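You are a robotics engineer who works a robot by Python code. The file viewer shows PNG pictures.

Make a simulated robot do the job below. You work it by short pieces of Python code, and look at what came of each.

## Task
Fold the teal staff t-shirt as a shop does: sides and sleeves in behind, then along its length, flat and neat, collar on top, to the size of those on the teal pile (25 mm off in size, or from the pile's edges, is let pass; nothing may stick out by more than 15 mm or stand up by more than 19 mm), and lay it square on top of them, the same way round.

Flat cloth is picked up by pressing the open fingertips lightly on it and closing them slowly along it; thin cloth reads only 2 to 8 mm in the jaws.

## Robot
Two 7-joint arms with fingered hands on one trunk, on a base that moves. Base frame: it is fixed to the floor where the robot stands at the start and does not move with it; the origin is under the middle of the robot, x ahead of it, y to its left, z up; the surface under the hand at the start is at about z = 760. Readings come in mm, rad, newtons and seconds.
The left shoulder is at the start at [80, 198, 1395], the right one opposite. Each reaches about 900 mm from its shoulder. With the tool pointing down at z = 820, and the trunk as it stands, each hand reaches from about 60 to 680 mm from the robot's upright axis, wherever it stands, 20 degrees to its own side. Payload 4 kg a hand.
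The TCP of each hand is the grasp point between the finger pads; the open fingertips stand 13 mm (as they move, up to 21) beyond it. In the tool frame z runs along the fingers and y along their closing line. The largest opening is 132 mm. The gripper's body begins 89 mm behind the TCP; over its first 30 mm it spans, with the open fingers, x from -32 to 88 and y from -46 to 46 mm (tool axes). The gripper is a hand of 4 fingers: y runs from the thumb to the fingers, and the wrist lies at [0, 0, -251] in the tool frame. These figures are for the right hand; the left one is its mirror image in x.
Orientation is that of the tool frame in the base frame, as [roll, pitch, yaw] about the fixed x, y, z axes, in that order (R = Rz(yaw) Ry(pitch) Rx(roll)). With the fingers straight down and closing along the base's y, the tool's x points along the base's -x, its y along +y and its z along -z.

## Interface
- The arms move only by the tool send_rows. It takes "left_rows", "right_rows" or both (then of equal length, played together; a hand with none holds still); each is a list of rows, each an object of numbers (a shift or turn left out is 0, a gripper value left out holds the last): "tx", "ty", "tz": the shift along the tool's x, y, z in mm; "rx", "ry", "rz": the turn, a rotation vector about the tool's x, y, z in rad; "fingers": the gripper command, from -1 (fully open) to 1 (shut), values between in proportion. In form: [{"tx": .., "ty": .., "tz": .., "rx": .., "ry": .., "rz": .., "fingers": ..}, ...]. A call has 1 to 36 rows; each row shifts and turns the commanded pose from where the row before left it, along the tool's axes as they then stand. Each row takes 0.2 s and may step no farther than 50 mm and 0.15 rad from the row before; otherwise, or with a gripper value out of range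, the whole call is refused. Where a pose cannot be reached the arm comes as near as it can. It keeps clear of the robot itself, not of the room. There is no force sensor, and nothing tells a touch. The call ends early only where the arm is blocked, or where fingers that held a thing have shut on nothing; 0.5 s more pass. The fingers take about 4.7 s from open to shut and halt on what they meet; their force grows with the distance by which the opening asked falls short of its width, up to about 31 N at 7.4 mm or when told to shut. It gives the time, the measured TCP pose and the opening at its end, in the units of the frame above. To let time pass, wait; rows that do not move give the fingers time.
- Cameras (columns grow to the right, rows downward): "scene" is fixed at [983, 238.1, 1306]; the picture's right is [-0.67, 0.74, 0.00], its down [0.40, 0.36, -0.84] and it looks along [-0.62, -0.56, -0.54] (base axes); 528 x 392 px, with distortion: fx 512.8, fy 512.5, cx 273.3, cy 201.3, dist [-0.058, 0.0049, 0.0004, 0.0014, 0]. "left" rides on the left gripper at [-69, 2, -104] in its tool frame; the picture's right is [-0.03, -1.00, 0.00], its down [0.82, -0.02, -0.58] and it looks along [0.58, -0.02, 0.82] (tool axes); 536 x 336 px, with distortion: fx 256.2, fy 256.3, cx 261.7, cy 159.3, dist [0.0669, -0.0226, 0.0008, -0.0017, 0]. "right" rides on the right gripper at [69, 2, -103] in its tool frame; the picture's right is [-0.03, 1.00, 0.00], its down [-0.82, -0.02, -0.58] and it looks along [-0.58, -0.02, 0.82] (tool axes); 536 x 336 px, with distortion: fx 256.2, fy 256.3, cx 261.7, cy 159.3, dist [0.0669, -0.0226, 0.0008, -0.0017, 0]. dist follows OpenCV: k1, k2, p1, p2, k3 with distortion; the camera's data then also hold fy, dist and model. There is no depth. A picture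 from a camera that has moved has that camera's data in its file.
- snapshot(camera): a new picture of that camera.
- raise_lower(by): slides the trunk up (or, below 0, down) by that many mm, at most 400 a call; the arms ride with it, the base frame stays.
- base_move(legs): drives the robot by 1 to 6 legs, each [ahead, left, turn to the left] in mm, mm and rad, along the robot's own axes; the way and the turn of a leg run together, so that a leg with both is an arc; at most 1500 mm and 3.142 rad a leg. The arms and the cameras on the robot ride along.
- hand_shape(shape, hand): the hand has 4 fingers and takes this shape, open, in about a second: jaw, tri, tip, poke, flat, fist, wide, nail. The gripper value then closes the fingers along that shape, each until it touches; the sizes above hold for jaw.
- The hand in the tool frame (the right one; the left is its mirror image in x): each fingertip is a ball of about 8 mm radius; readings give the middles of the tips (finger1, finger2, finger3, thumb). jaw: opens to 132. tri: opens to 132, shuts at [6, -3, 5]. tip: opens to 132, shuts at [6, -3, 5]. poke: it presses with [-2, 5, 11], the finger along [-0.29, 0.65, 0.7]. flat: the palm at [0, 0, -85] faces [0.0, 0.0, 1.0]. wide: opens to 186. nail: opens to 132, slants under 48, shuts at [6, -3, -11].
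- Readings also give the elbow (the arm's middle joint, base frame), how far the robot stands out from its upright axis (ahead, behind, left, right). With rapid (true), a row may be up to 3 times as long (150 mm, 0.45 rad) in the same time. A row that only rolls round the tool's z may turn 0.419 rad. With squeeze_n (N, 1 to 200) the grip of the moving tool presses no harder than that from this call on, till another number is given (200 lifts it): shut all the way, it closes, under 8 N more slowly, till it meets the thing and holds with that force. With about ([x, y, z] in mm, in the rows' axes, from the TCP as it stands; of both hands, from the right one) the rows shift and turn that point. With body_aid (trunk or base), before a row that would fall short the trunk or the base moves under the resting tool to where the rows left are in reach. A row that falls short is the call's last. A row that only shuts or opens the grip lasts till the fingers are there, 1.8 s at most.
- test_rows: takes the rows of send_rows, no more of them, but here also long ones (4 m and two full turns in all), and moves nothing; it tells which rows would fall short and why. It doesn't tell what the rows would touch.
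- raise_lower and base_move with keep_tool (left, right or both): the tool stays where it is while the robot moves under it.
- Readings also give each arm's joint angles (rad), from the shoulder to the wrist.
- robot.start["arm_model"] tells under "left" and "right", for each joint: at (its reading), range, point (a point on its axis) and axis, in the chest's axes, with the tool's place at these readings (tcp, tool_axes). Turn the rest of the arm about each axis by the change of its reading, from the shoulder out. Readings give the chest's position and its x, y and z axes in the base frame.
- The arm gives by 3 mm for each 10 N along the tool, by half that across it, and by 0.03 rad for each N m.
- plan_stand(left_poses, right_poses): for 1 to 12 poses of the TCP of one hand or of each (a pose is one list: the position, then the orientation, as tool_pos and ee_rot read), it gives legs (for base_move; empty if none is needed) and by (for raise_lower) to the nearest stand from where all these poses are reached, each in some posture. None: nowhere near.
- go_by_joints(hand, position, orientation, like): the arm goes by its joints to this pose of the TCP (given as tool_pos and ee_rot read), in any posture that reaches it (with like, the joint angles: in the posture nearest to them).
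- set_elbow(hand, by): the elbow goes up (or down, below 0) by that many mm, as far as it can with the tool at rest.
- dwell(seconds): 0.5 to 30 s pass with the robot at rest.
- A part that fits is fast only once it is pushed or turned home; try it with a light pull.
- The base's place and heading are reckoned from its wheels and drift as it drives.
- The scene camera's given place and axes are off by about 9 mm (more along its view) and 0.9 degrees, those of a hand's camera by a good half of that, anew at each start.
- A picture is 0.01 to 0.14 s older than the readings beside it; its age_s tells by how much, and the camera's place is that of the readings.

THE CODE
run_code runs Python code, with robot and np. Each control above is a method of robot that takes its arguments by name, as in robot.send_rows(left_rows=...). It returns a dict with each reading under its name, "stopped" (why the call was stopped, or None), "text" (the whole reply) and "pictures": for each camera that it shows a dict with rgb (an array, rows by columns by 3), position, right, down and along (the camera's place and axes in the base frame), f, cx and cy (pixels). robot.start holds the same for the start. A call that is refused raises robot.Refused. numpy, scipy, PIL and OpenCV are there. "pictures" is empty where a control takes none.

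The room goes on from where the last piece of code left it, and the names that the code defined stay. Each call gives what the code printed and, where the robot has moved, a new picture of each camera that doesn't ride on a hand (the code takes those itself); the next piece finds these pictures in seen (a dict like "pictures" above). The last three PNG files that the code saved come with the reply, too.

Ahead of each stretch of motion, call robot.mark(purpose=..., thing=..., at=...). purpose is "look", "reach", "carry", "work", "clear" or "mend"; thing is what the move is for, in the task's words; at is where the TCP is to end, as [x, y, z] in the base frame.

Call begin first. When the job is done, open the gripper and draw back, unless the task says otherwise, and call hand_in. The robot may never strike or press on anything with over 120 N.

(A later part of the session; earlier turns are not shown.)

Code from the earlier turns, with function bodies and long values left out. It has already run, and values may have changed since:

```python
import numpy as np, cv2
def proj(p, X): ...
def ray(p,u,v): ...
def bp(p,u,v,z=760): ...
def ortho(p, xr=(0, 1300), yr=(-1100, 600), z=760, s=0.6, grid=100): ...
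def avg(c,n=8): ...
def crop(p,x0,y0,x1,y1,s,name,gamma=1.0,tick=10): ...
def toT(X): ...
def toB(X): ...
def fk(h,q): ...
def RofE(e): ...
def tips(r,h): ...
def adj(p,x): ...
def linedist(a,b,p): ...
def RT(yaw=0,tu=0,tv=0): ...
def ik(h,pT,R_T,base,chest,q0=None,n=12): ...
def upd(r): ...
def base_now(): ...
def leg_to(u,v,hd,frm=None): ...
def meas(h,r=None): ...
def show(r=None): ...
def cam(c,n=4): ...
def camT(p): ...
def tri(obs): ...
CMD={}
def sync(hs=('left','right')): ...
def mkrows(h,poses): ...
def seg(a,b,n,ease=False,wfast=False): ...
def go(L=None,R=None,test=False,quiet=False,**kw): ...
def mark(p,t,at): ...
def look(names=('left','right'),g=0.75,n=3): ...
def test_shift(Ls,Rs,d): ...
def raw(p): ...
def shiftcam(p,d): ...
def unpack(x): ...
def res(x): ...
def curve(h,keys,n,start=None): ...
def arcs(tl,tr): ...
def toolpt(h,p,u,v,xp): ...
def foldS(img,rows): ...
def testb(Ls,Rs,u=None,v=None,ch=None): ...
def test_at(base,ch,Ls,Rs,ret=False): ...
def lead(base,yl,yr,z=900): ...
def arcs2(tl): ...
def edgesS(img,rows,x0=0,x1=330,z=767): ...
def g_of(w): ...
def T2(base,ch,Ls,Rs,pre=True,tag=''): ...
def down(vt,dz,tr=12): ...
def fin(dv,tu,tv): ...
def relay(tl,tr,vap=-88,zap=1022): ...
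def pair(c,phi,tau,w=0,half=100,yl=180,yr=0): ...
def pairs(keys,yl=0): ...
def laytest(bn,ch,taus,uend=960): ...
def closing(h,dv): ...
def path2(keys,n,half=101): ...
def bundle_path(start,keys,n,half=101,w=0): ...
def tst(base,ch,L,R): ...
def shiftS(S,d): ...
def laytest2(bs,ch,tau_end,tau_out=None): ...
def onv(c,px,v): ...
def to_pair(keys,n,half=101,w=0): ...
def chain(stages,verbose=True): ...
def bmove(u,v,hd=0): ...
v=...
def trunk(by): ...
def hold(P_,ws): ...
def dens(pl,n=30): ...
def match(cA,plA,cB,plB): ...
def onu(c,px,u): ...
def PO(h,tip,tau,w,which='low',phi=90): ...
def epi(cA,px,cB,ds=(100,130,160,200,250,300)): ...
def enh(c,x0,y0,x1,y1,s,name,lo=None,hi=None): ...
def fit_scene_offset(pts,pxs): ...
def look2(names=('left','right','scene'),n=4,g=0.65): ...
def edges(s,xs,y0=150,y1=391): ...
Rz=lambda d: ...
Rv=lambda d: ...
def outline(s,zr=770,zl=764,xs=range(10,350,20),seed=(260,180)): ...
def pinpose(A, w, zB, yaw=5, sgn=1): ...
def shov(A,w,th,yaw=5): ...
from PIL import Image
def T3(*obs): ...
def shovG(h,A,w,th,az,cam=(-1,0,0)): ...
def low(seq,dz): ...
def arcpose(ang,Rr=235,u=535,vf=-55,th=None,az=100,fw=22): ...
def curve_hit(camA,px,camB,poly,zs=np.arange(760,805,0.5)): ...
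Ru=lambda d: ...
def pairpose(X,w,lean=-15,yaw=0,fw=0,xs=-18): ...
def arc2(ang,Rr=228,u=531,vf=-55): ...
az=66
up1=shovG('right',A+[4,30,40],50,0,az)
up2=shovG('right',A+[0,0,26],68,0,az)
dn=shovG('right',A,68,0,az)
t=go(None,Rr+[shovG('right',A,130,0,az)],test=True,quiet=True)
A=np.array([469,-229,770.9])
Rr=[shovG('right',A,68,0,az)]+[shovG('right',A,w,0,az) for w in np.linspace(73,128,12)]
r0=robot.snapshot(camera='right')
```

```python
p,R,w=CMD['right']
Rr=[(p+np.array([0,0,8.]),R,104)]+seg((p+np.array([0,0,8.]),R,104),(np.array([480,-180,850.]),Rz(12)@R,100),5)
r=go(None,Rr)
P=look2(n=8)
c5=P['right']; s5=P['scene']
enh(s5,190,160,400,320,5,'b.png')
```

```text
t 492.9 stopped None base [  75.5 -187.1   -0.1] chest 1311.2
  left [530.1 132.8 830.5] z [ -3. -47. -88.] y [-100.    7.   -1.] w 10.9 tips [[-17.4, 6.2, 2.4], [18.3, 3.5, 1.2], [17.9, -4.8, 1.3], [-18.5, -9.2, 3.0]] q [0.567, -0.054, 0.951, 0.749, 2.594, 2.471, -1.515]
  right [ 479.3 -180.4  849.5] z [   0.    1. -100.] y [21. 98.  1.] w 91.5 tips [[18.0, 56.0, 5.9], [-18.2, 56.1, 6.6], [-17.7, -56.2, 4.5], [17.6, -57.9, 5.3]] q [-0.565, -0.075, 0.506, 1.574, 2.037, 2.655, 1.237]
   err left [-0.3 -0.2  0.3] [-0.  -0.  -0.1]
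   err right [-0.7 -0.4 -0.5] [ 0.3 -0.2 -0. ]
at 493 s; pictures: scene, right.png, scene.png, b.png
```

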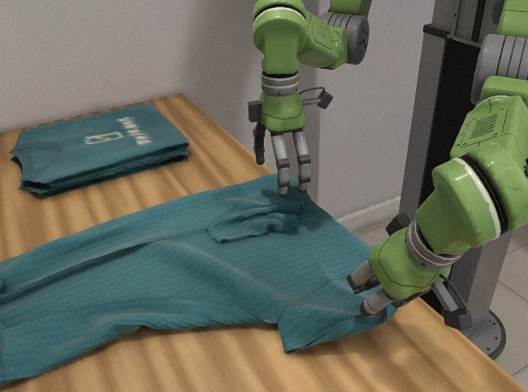

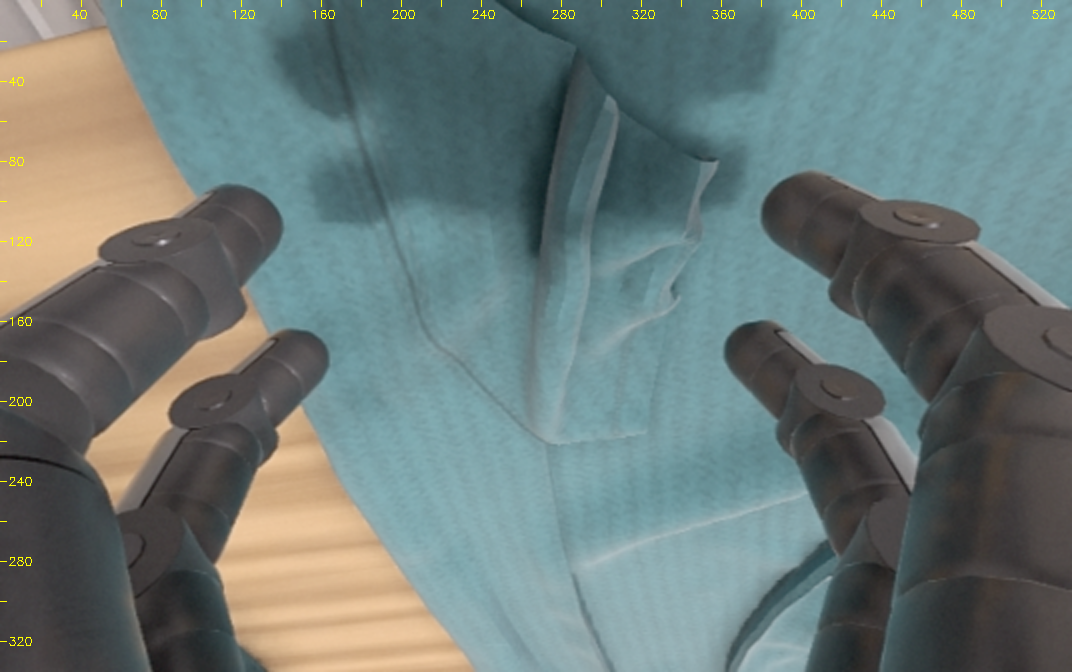

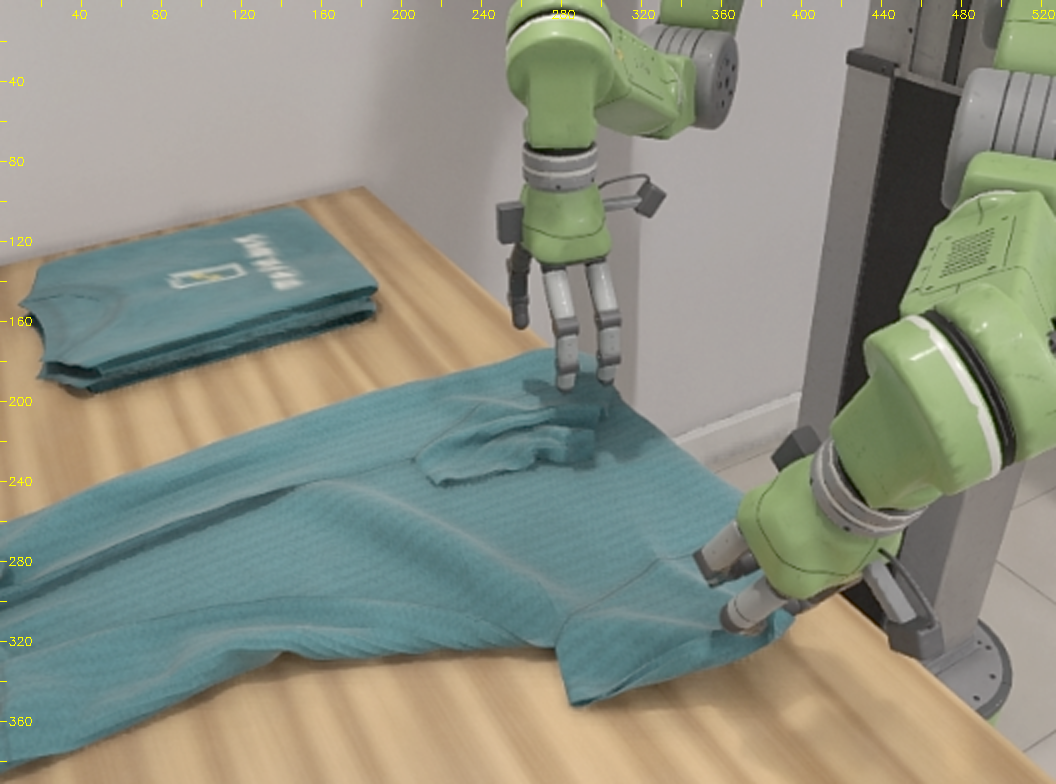

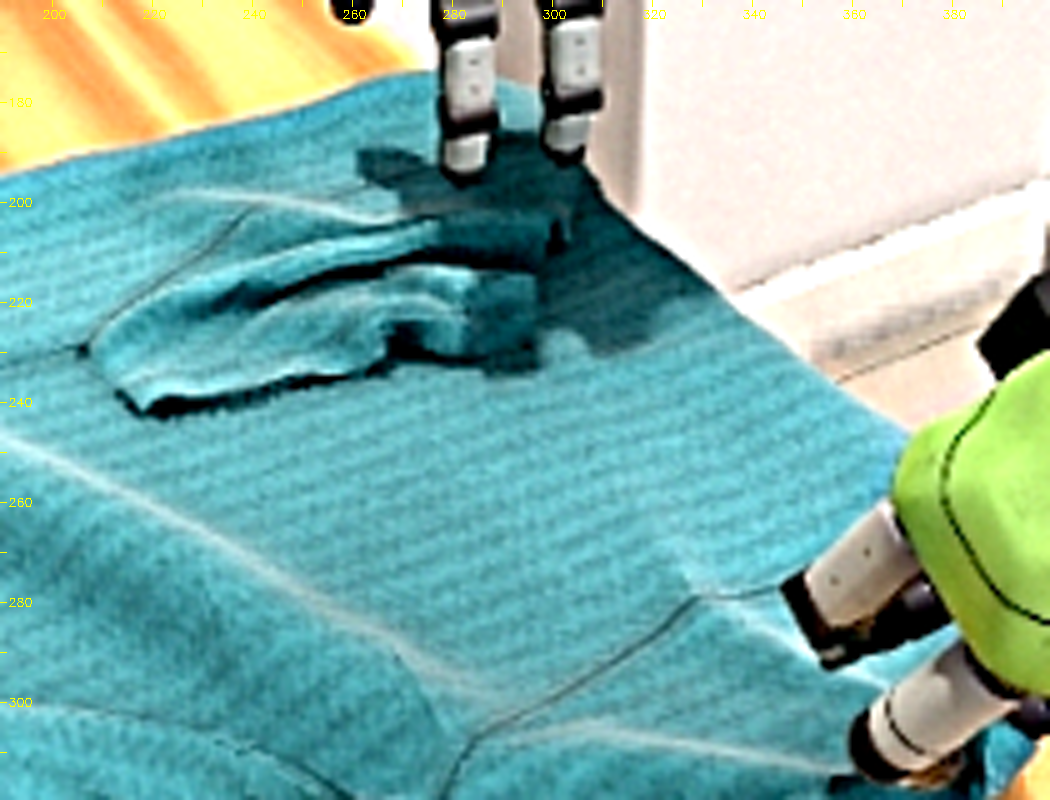

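```python
P=look2(n=10)
c5=P['right']; s5=P['scene']; l5=P['left']
enh(c5,240,0,390,240,4,'a.png')
enh(l5,215,180,315,235,10,'b.png')
print(tri([(c5,(358,80)),(s5,(297,225))]), tri([(c5,(358,80)),(s5,(296,229))]))
for px in [(358,80),(349,80),(330,68),(310,52),(348,118),(338,150),(324,216),(287,22),(300,100),(275,100)]:
    print(px,[np.round(bp(c5,*px,z=z)) for z in (766,775,785)])
for px in [(55,15),(95,95),(122,145),(165,235),(200,290),(235,335)]:
    print('fold',px,[np.round(bp(c5,*px,z=z)) for z in (768,775)])
```

```text
(array([ 487.2, -116.3,  781.1]), [0.2, 0.2]) (array([ 490. , -114.5,  774.7]), [0.0, 0.0])
(358, 80) [array([ 494., -112.,  766.]), array([ 490., -115.,  775.]), array([ 486., -118.,  785.])]
(349, 80) [array([ 492., -118.,  766.]), array([ 488., -121.,  775.]), array([ 484., -123.,  785.])]
(330, 68) [array([ 480., -131.,  766.]), array([ 477., -132.,  775.]), array([ 474., -134.,  785.])]
(310, 52) [array([ 467., -143.,  766.]), array([ 464., -144.,  775.]), array([ 462., -145.,  785.])]
(348, 118) [array([ 522., -120.,  766.]), array([ 517., -122.,  775.]), array([ 511., -125.,  785.])]
(338, 150) [array([ 551., -129.,  766.]), array([ 544., -131.,  775.]), array([ 537., -133.,  785.])]
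(324, 216) [array([ 630., -149.,  766.]), array([ 620., -149.,  775.]), array([ 608., -150.,  785.])]
(287, 22) [array([ 446., -155.,  766.]), array([ 445., -155.,  775.]), array([ 443., -156.,  785.])]
(300, 100) [array([ 499., -154.,  766.]), array([ 495., -155.,  775.]), array([ 490., -155.,  785.])]
(275, 100) [array([ 494., -172.,  766.]), array([ 490., -172.,  775.]), array([ 486., -172.,  785.])]
fold (55, 15) [array([ 412., -290.,  768.]), array([ 412., -285.,  775.])]
fold (95, 95) [array([ 461., -297.,  768.]), array([ 459., -292.,  775.])]
fold (122, 145) [array([ 503., -302.,  768.]), array([ 500., -296.,  775.])]
fold (165, 235) [array([ 616., -318.,  768.]), array([ 609., -312.,  775.])]
fold (200, 290) [array([ 730., -322.,  768.]), array([ 718., -316.,  775.])]
fold (235, 335) [array([ 871., -316.,  768.]), array([ 854., -310.,  775.])]
at 493 s; pictures: scene.png, a.png, b.png
```

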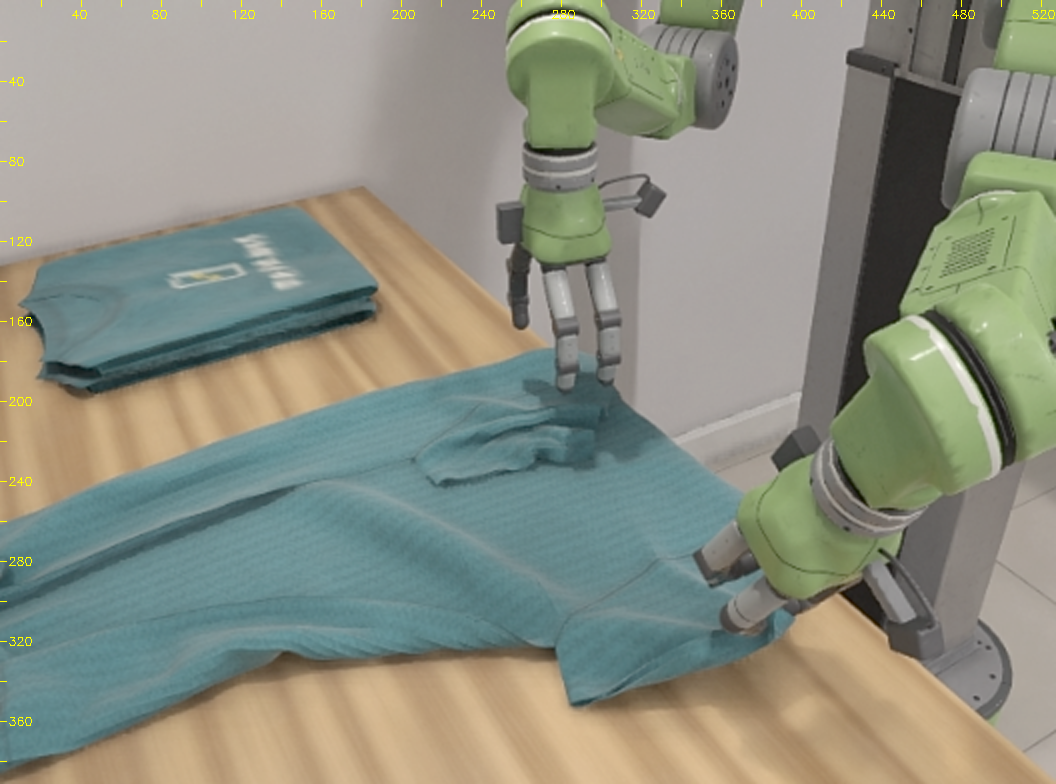

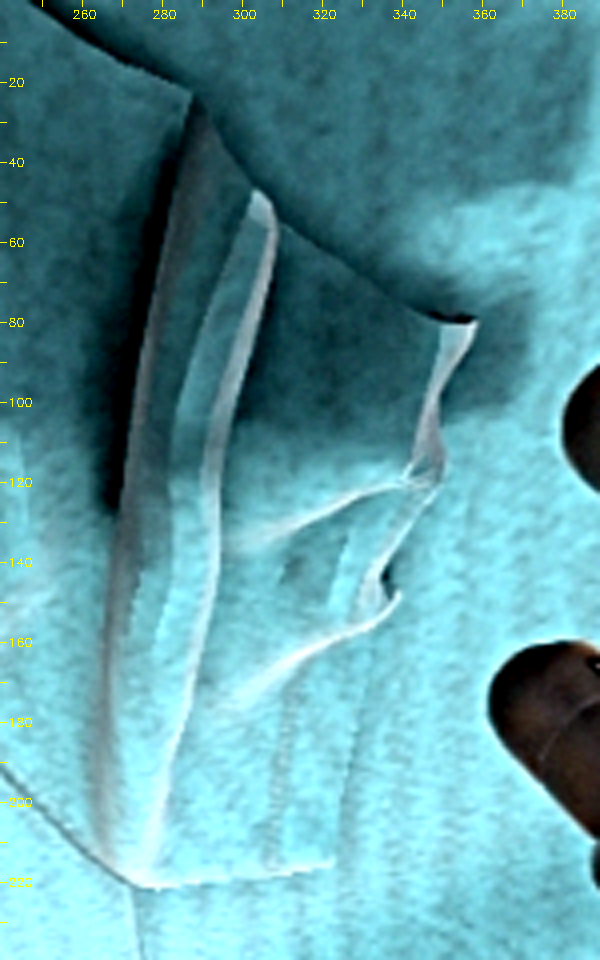

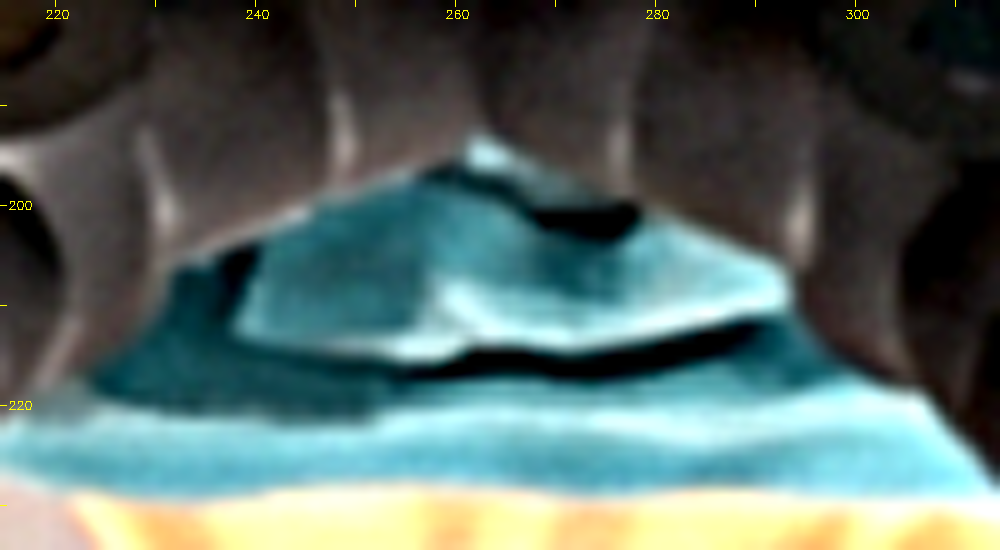

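```python
sync()
az=-110; th=25; w=60
A0=np.array([506,-141,775.3]); dvec=np.array([0.40,0.92,0])
up=shovG('right',A0+[2,5,35],w,th,az); dn=shovG('right',A0,w,th,az)
Rr=seg(CMD['right'],up,9)+seg(up,dn,5,ease=True)
S2=seg(dn,shovG('right',A0+dvec*50-[0,0,0.8],w,th,az),9)
t=go(None,Rr+S2,test=True,quiet=True)
if 'every row' in t['text']:
    r=go(None,Rr)
    P=look2(('right',))
```

```text
every row is in reach
right fingertips at the last pose, as now bent (base frame): [[470.0, -222.0, 765.0], [499.0, -244.0, 766.0], [436.0, -326.0, 815.0], [407.0, -305.0, 815.0]]
t 496.2 stopped None base [  75.5 -187.1   -0.1] chest 1311.2
  left [530.2 132.9 830.4] z [ -3. -47. -88.] y [-100.    7.   -1.] w 10.9 tips [[-17.4, 6.2, 2.4], [18.3, 3.5, 1.2], [17.9, -4.8, 1.3], [-18.5, -9.2, 3.0]] q [0.567, -0.058, 0.953, 0.752, 2.594, 2.473, -1.515]
  right [ 495.3 -170.8  795.9] z [-15. -40. -91.] y [ 31.  85. -42.] w 59.5 tips [[18.7, 38.0, 4.8], [-18.7, 38.0, 4.7], [-17.9, -38.7, 4.3], [18.7, -37.4, 4.9]] q [-0.698, 0.339, 0.295, 1.007, 1.751, 2.71, 1.4]
   err left [ 0.1  0.  -0.1] [-0.  -0.1  0.1]
   err right [0.4 0.5 0. ] [ 0.   0.3 -0.1]
at 496 s; pictures: scene, right.png
```

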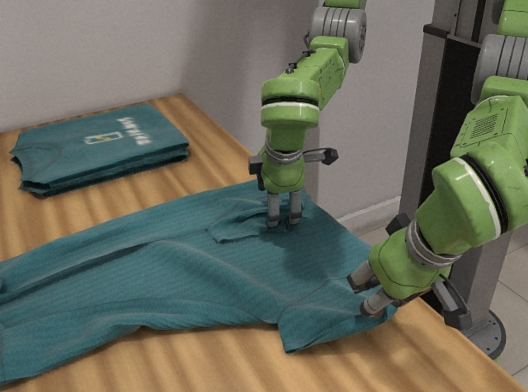

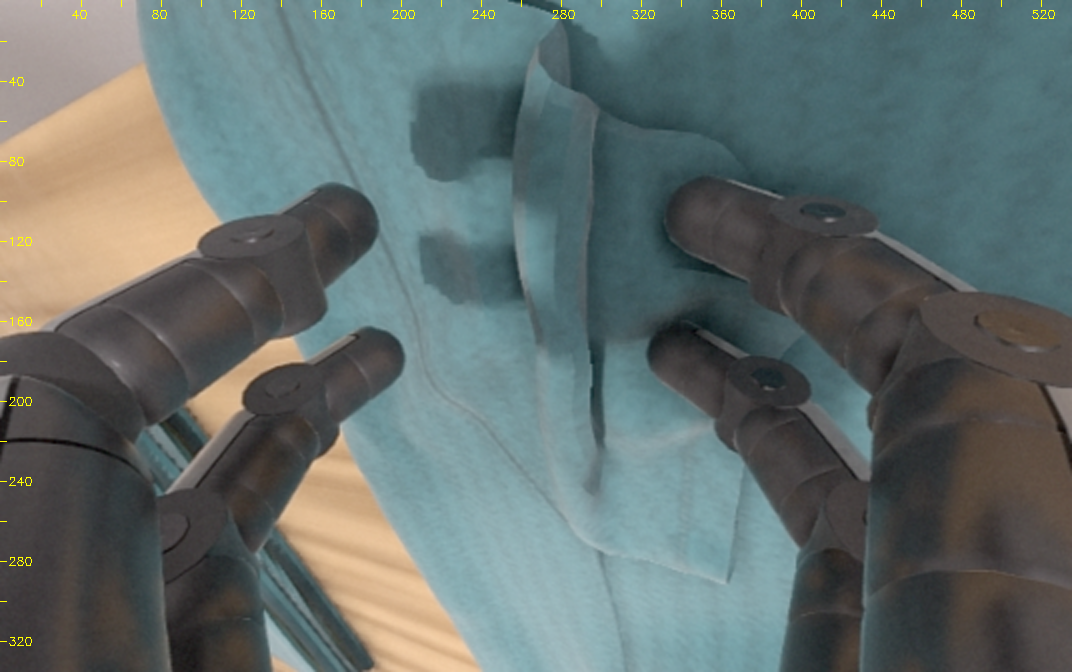

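```python
S2=seg(dn,shovG('right',A0+dvec*24-[0,0,1.0],w,th,az),6)
r=go(None,S2)
P=look2(('right','scene'))
```

```text
t 497.8 stopped None base [  75.5 -187.1   -0.1] chest 1311.2
  left [530.3 133.  830.2] z [ -3. -47. -88.] y [-100.    7.   -1.] w 10.9 tips [[-17.4, 6.2, 2.4], [18.3, 3.5, 1.2], [17.9, -4.8, 1.3], [-18.5, -9.2, 3.0]] q [0.567, -0.058, 0.953, 0.752, 2.594, 2.473, -1.515]
  right [ 505.1 -149.   795.2] z [-15. -40. -91.] y [ 31.  85. -42.] w 59.8 tips [[18.7, 38.0, 4.8], [-18.7, 38.0, 4.7], [-17.9, -38.7, 4.3], [18.7, -37.4, 4.9]] q [-0.719, 0.466, 0.19, 0.946, 1.838, 2.621, 1.506]
   err left [ 0.3  0.2 -0.3] [0.  0.  0.1]
   err right [0.5 0.2 0.3] [ 0.   0.3 -0.1]
at 498 s; pictures: scene, right.png, scene.png
```

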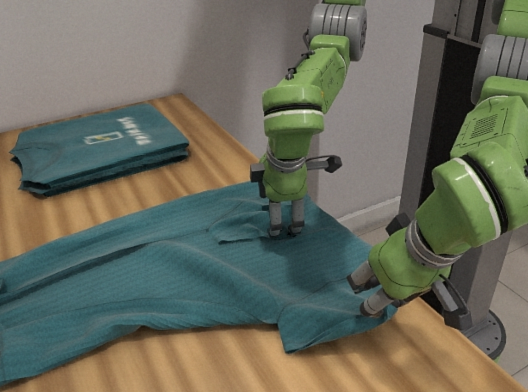

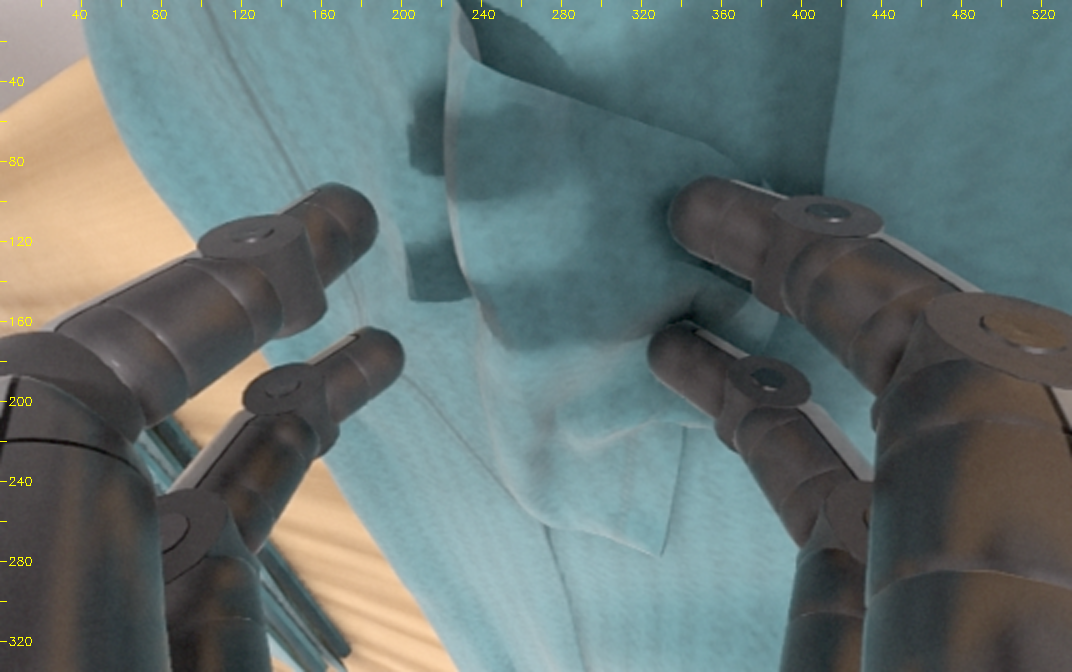

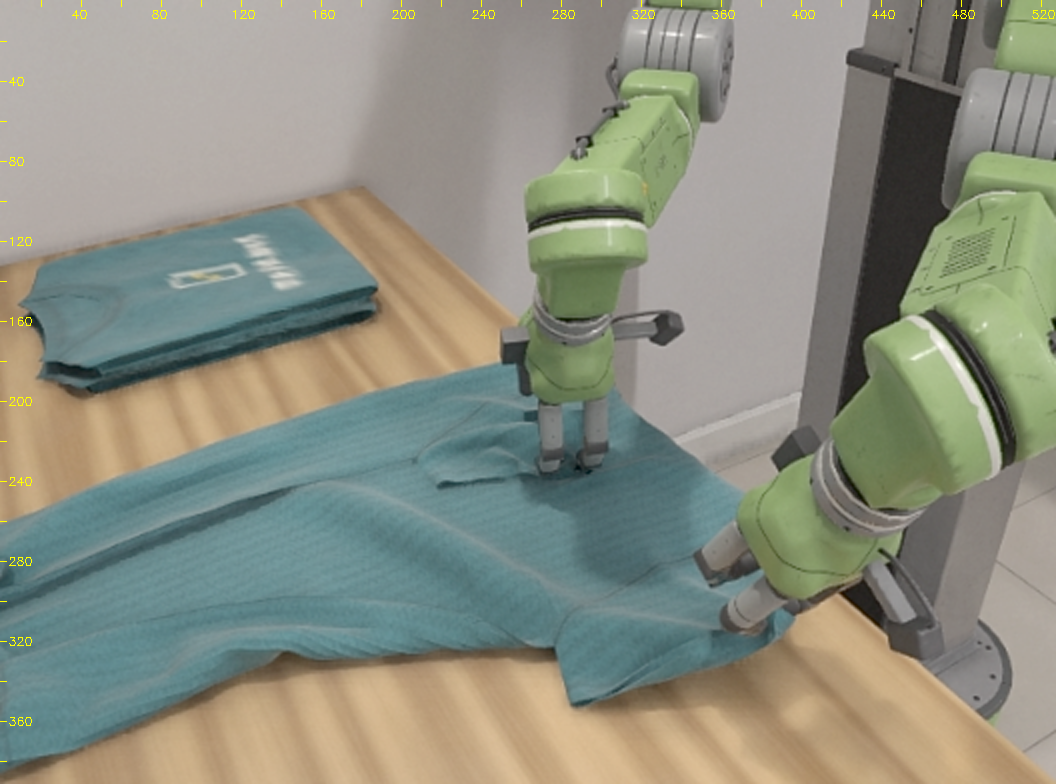

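```python
A1=A0+dvec*24-[0,0,1.0]
A2=A1+np.array([3,24,-0.3])
S2=seg(CMD['right'],shovG('right',A2,w,th,az),6)
r=go(None,S2)
P=look2(('right','scene'))
```

```text
t 500.0 stopped None base [  75.5 -187.1   -0.1] chest 1311.2
  left [530.2 133.  830.4] z [ -3. -47. -88.] y [-100.    7.   -1.] w 10.9 tips [[-17.4, 6.2, 2.4], [18.3, 3.5, 1.2], [17.9, -4.8, 1.3], [-18.5, -9.2, 3.0]] q [0.567, -0.058, 0.953, 0.752, 2.594, 2.473, -1.515]
  right [ 507.9 -125.3  794.2] z [-15. -40. -91.] y [ 31.  85. -42.] w 59.8 tips [[18.7, 38.0, 4.8], [-18.7, 38.0, 4.7], [-17.9, -38.7, 4.3], [18.7, -37.4, 4.9]] q [-0.749, 0.581, 0.099, 0.876, 1.925, 2.534, 1.62]
   err left [ 0.2  0.2 -0.1] [0. 0. 0.]
   err right [ 0.3 -0.1 -0.4] [0.  0.2 0. ]
at 501 s; pictures: scene, right.png, scene.png
```

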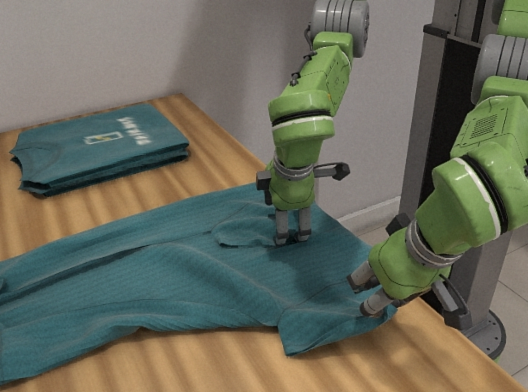

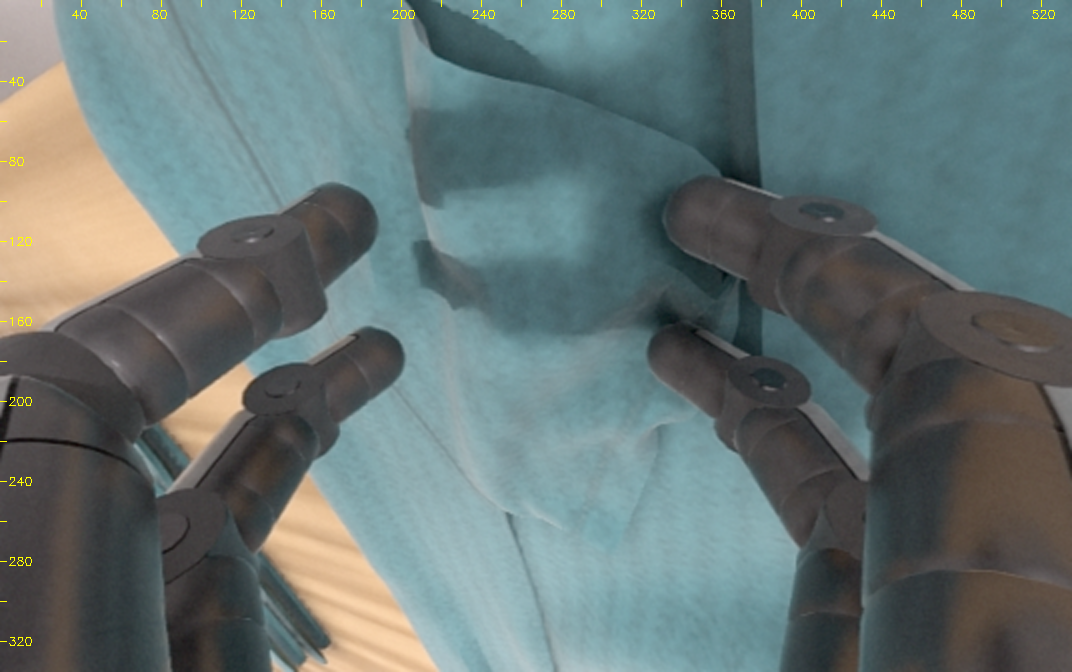

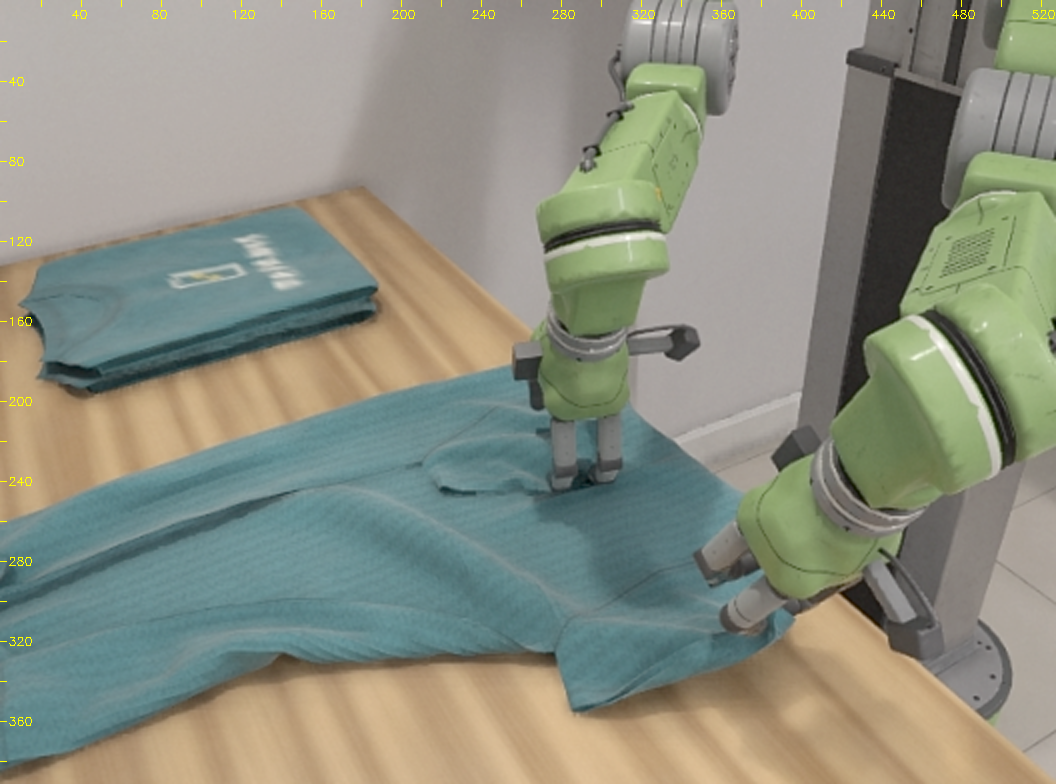

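```python
p,R,w=CMD['right']
nxt=(np.array([490,-215,850.]),shovG('right',[0,0,0],100,0,80)[1],100)
Rr=curve('right',[(0.3,p+np.array([0,-2,28.]),R,62),(1.0,)+nxt],10)
r=go(None,Rr)
P=look2(n=8)
c5=P['right']; s5=P['scene']; l5=P['left']
enh(s5,190,160,400,320,5,'b.png')
enh(l5,200,180,320,240,8,'a.png')
```

```text
t 503.1 stopped None base [  75.5 -187.1   -0.1] chest 1311.2
  left [530.2 132.9 830.4] z [ -3. -47. -88.] y [-100.    7.   -1.] w 10.9 tips [[-17.4, 6.2, 2.4], [18.3, 3.5, 1.2], [17.9, -4.8, 1.3], [-18.5, -9.2, 3.0]] q [0.567, -0.054, 0.951, 0.749, 2.595, 2.471, -1.515]
  right [ 489.5 -214.7  850.3] z [  -0.   -0. -100.] y [17. 99. -0.] w 98.3 tips [[18.3, 56.8, 6.2], [-18.7, 57.0, 5.5], [-17.9, -57.0, 4.7], [18.1, -58.0, 5.5]] q [-0.478, -0.108, 0.534, 1.58, 2.004, 2.684, 1.086]
   err left [ 0.1  0.  -0.1] [0.  0.  0.1]
   err right [-0.5  0.3  0.3] [-0.2  0.1  0.1]
at 503 s; pictures: scene, scene.png, b.png, a.png
```

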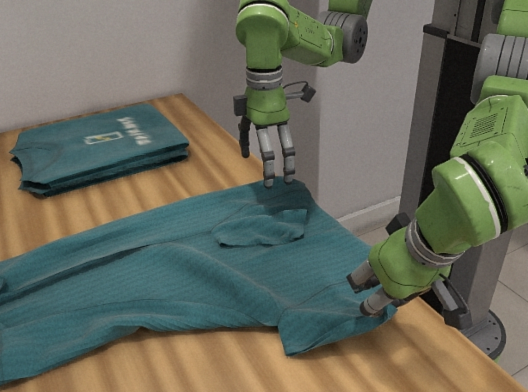

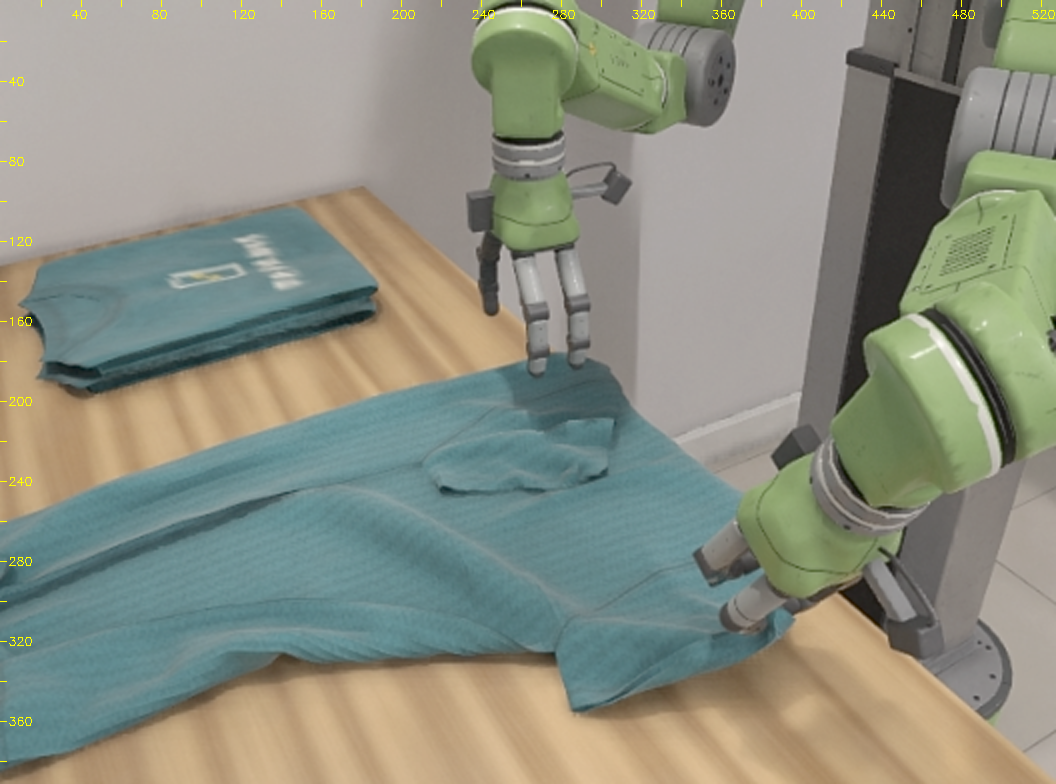

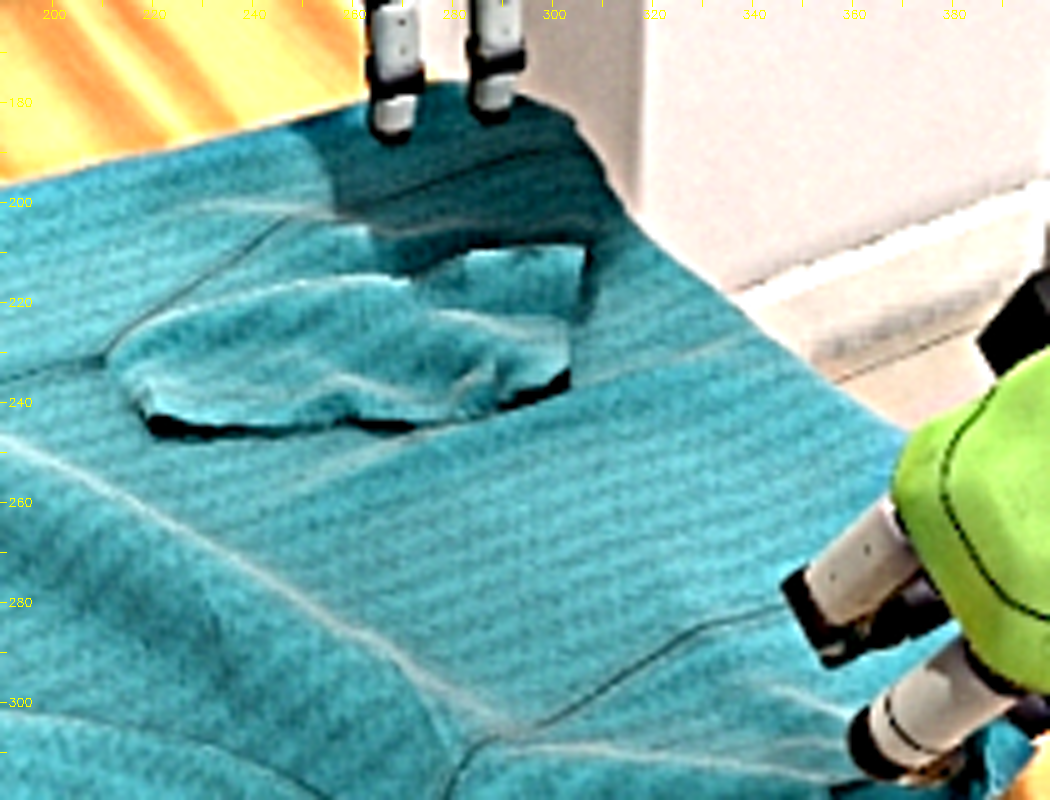

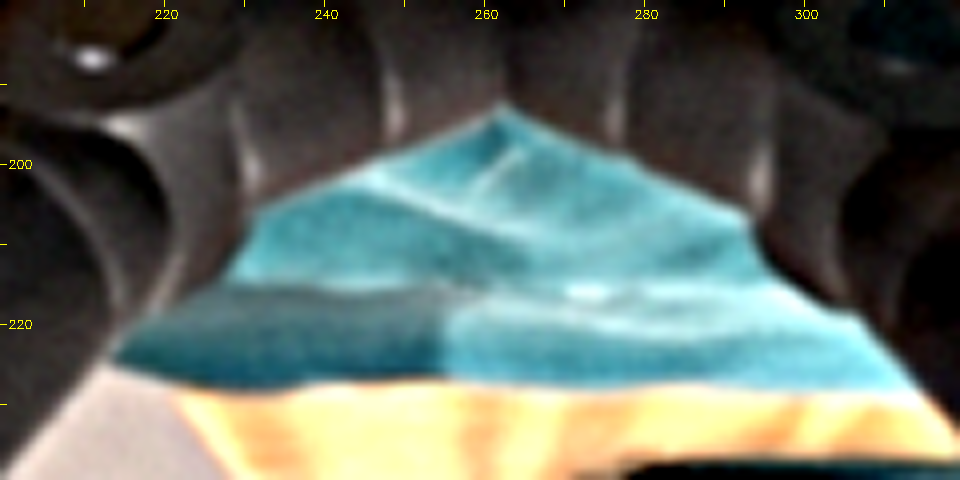

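```python
enh(c5,130,0,450,300,3,'a.png')
for px in [(240,215),(262,215),(280,216)]:
    print('crest',px,[np.round(onv(l5,*px,v)) if False else np.round(bp(l5,*px,z=z)) for z in (775,780,785,790)])
for px in [(245,217),(265,215),(290,209),(305,208)]:
    print('S crest',px,[np.round(bp(s5,*px,z=z)) for z in (775,780,785,790)])
```

```text
crest (240, 215) [array([ 474., -194.,  775.]), array([ 476., -175.,  780.]), array([ 479., -156.,  785.]), array([ 482., -136.,  790.])]
crest (262, 215) [array([ 511., -195.,  775.]), array([ 513., -176.,  780.]), array([ 514., -157.,  785.]), array([ 515., -138.,  790.])]
crest (280, 216) [array([ 542., -203.,  775.]), array([ 542., -183.,  780.]), array([ 542., -164.,  785.]), array([ 541., -144.,  790.])]
S crest (245, 217) [array([ 549., -191.,  775.]), array([ 553., -184.,  780.]), array([ 556., -178.,  785.]), array([ 559., -171.,  790.])]
S crest (265, 215) [array([ 516., -178.,  775.]), array([ 519., -172.,  780.]), array([ 523., -165.,  785.]), array([ 526., -159.,  790.])]
S crest (290, 209) [array([ 467., -172.,  775.]), array([ 471., -166.,  780.]), array([ 475., -159.,  785.]), array([ 479., -153.,  790.])]
S crest (305, 208) [array([ 442., -161.,  775.]), array([ 446., -155.,  780.]), array([ 450., -148.,  785.]), array([ 454., -142.,  790.])]
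at 503 s; pictures: a.png
```

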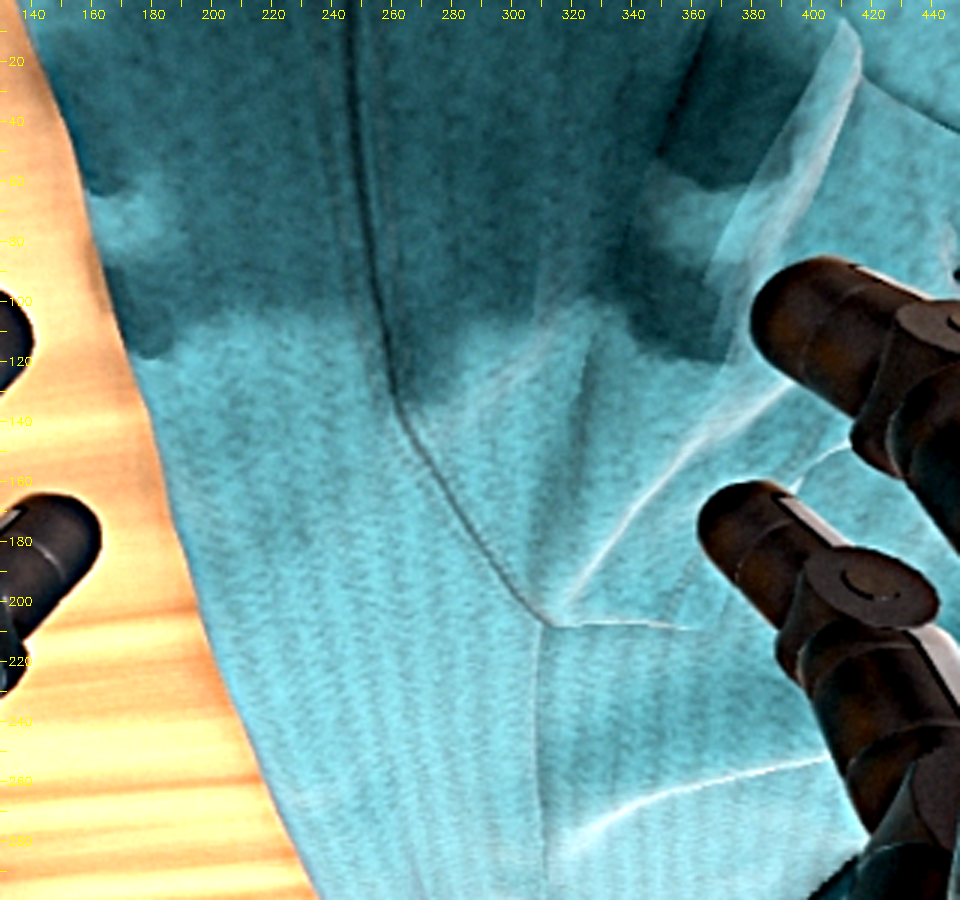

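```python
az=-104; th=22; w=60
k=[(0.45,)+shovG('right',[497,-168,806],w,th,az),(0.62,)+shovG('right',[498,-163,787],w,th,az),(0.75,)+shovG('right',[500,-152,777.3],w,th,az),(1.0,)+shovG('right',[507,-112,776.8],w,th,az)]
Rr=curve('right',k,20)
end=shovG('right',[505,-105,812],w,th,az)
Rr+=seg(Rr[-1],end,4)
Rr+=curve('right',[(1.0,np.array([490,-235,860.]),shovG('right',[0,0,0],100,0,85)[1],70)],8,start=end)
t=go(None,Rr,test=True,quiet=True)
if 'every row' in t['text']:
    r=go(None,Rr)
    P=look2(n=6)
    enh(P['scene'],190,160,400,320,5,'b.png')
    Image.fromarray(P['right']['rgb']).resize((1072,672)).save('r.png') if False else None
```

```text
every row is in reach
right fingertips at the last pose, as now bent (base frame): [[403.0, -311.0, 854.0], [436.0, -324.0, 855.0], [393.0, -430.0, 856.0], [360.0, -417.0, 856.0]]
t 509.9 stopped None base [  75.5 -187.1   -0.1] chest 1314.8
  left [530.  132.5 830.7] z [ -3. -47. -88.] y [-100.    7.   -1.] w 10.9 tips [[-17.4, 6.2, 2.4], [18.3, 3.5, 1.2], [17.9, -4.8, 1.3], [-18.5, -9.2, 3.0]] q [0.567, -0.04, 0.908, 0.784, 2.59, 2.478, -1.518]
  right [ 490.3 -235.7  861. ] z [  -0.   -1. -100.] y [  9. 100.  -1.] w 69.4 tips [[18.2, 43.0, 4.7], [-18.2, 42.1, 5.3], [-18.8, -43.0, 5.4], [17.9, -42.1, 5.1]] q [-0.429, -0.187, 0.649, 1.548, 1.991, 2.695, 0.941]
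   err left [-0.1 -0.3  0.2] [-0.  -0.1  0.1]
   err right [ 0.3 -0.7  1. ] [-0.3  0.   0.1]
at 510 s; pictures: scene, right.png, scene.png, b.png
```

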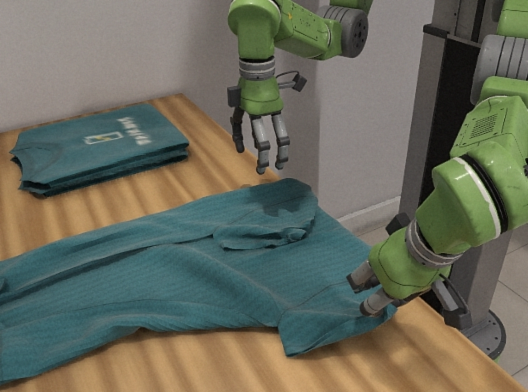

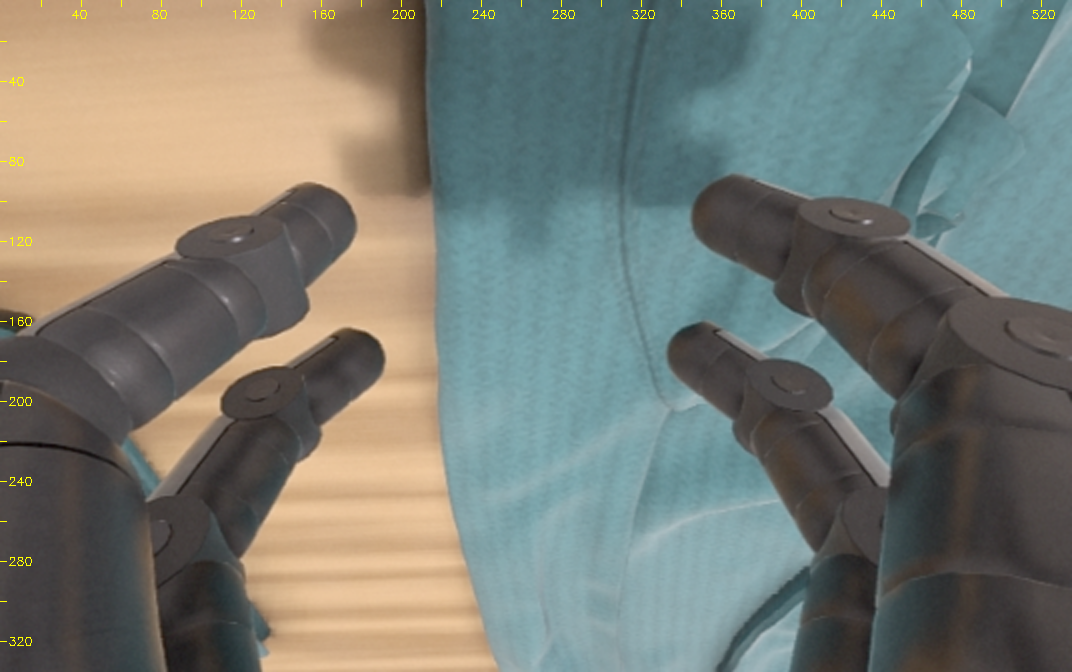

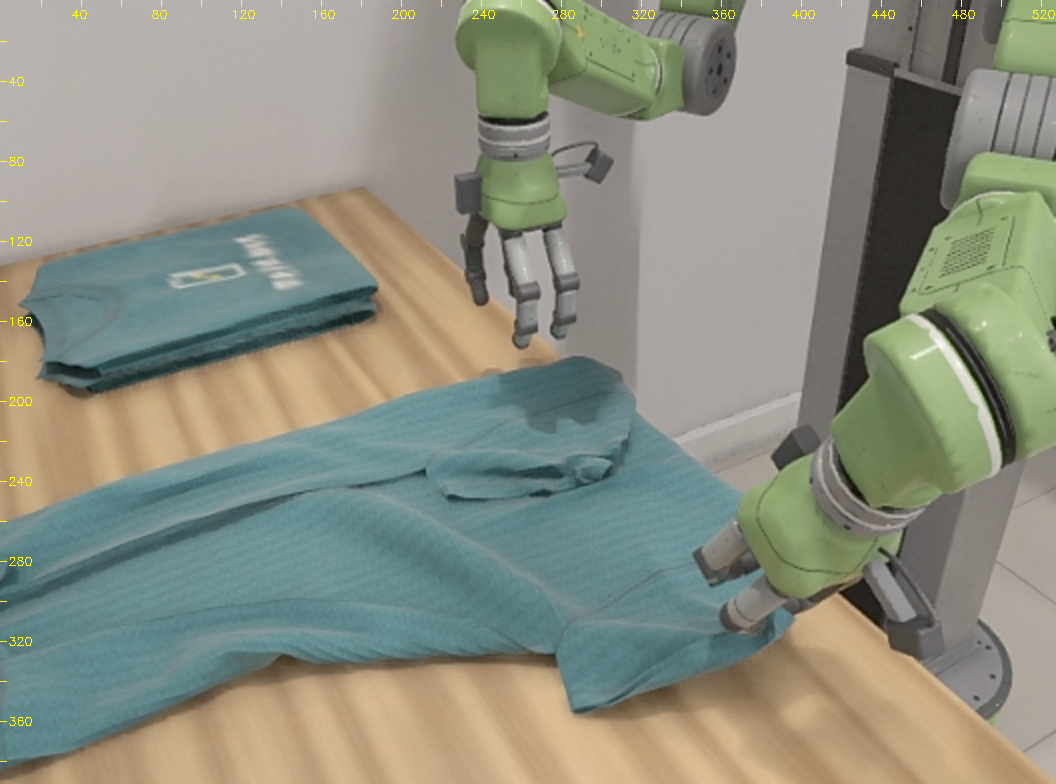

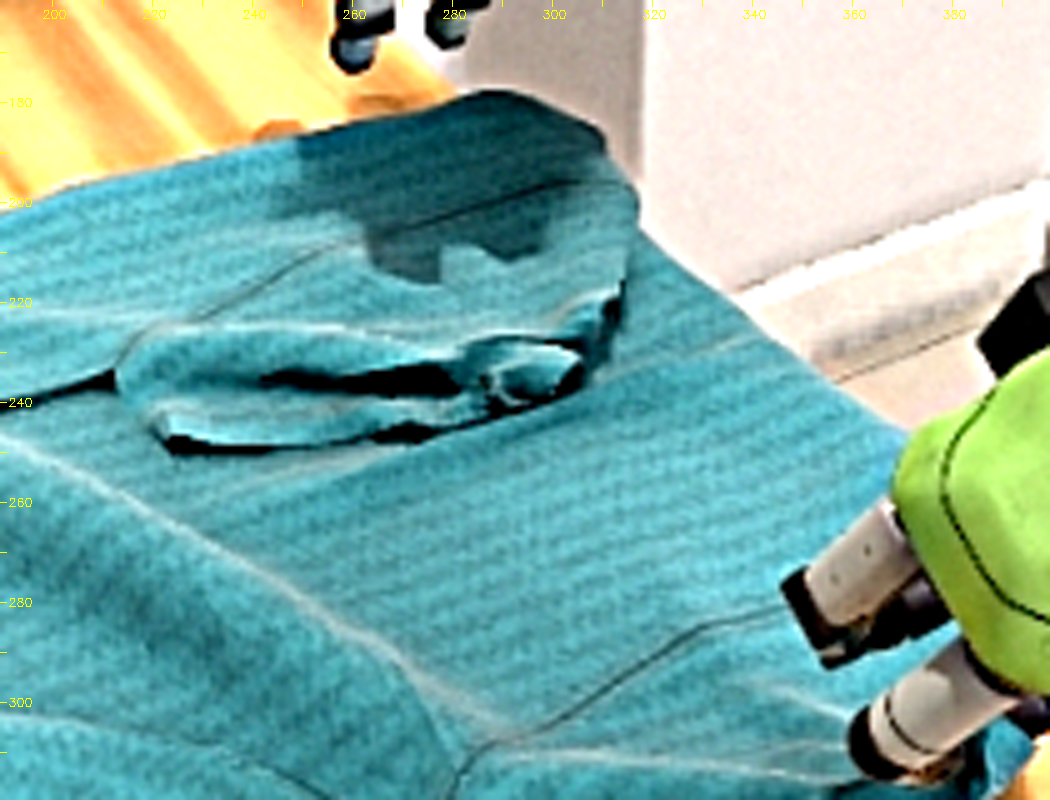

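```python
P=look2(n=10)
c5=P['right']; s5=P['scene']; l5=P['left']
enh(c5,400,0,536,150,7,'a.png')
enh(s5,260,200,330,255,12,'b.png')
enh(l5,200,180,320,240,8,'c.png')
for px in [(214,0),(216,100),(219,200),(228,260),(245,335)]:
    print('fold',px,[np.round(bp(c5,*px,z=z)) for z in (768,775)])
for px in [(484,35),(480,45),(505,60),(512,75),(495,95),(470,108),(460,112),(447,100),(335,204)]:
    print(px,[np.round(bp(c5,*px,z=z)) for z in (768,778,788)])
```

```text
fold (214, 0) [array([ 438., -260.,  768.]), array([ 438., -259.,  775.])]
fold (216, 100) [array([ 502., -273.,  768.]), array([ 500., -272.,  775.])]
fold (219, 200) [array([ 610., -293.,  768.]), array([ 603., -291.,  775.])]
fold (228, 260) [array([ 713., -303.,  768.]), array([ 703., -300.,  775.])]
fold (245, 335) [array([ 927., -312.,  768.]), array([ 909., -309.,  775.])]
(484, 35) [array([478., -87., 768.]), array([475., -94., 778.]), array([ 473., -101.,  788.])]
(480, 45) [array([484., -87., 768.]), array([481., -94., 778.]), array([ 478., -102.,  788.])]
(505, 60) [array([496., -66., 768.]), array([493., -75., 778.]), array([489., -83., 788.])]
(512, 75) [array([508., -57., 768.]), array([504., -66., 778.]), array([499., -75., 788.])]
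(495, 95) [array([522., -63., 768.]), array([517., -71., 778.]), array([512., -80., 788.])]
(470, 108) [array([531., -77., 768.]), array([526., -85., 778.]), array([520., -93., 788.])]
(460, 112) [array([534., -83., 768.]), array([528., -91., 778.]), array([523., -98., 788.])]
(447, 100) [array([522., -96., 768.]), array([ 517., -103.,  778.]), array([ 512., -110.,  788.])]
(335, 204) [array([ 628., -174.,  768.]), array([ 617., -177.,  778.]), array([ 607., -180.,  788.])]
at 510 s; pictures: a.png, b.png, c.png
```

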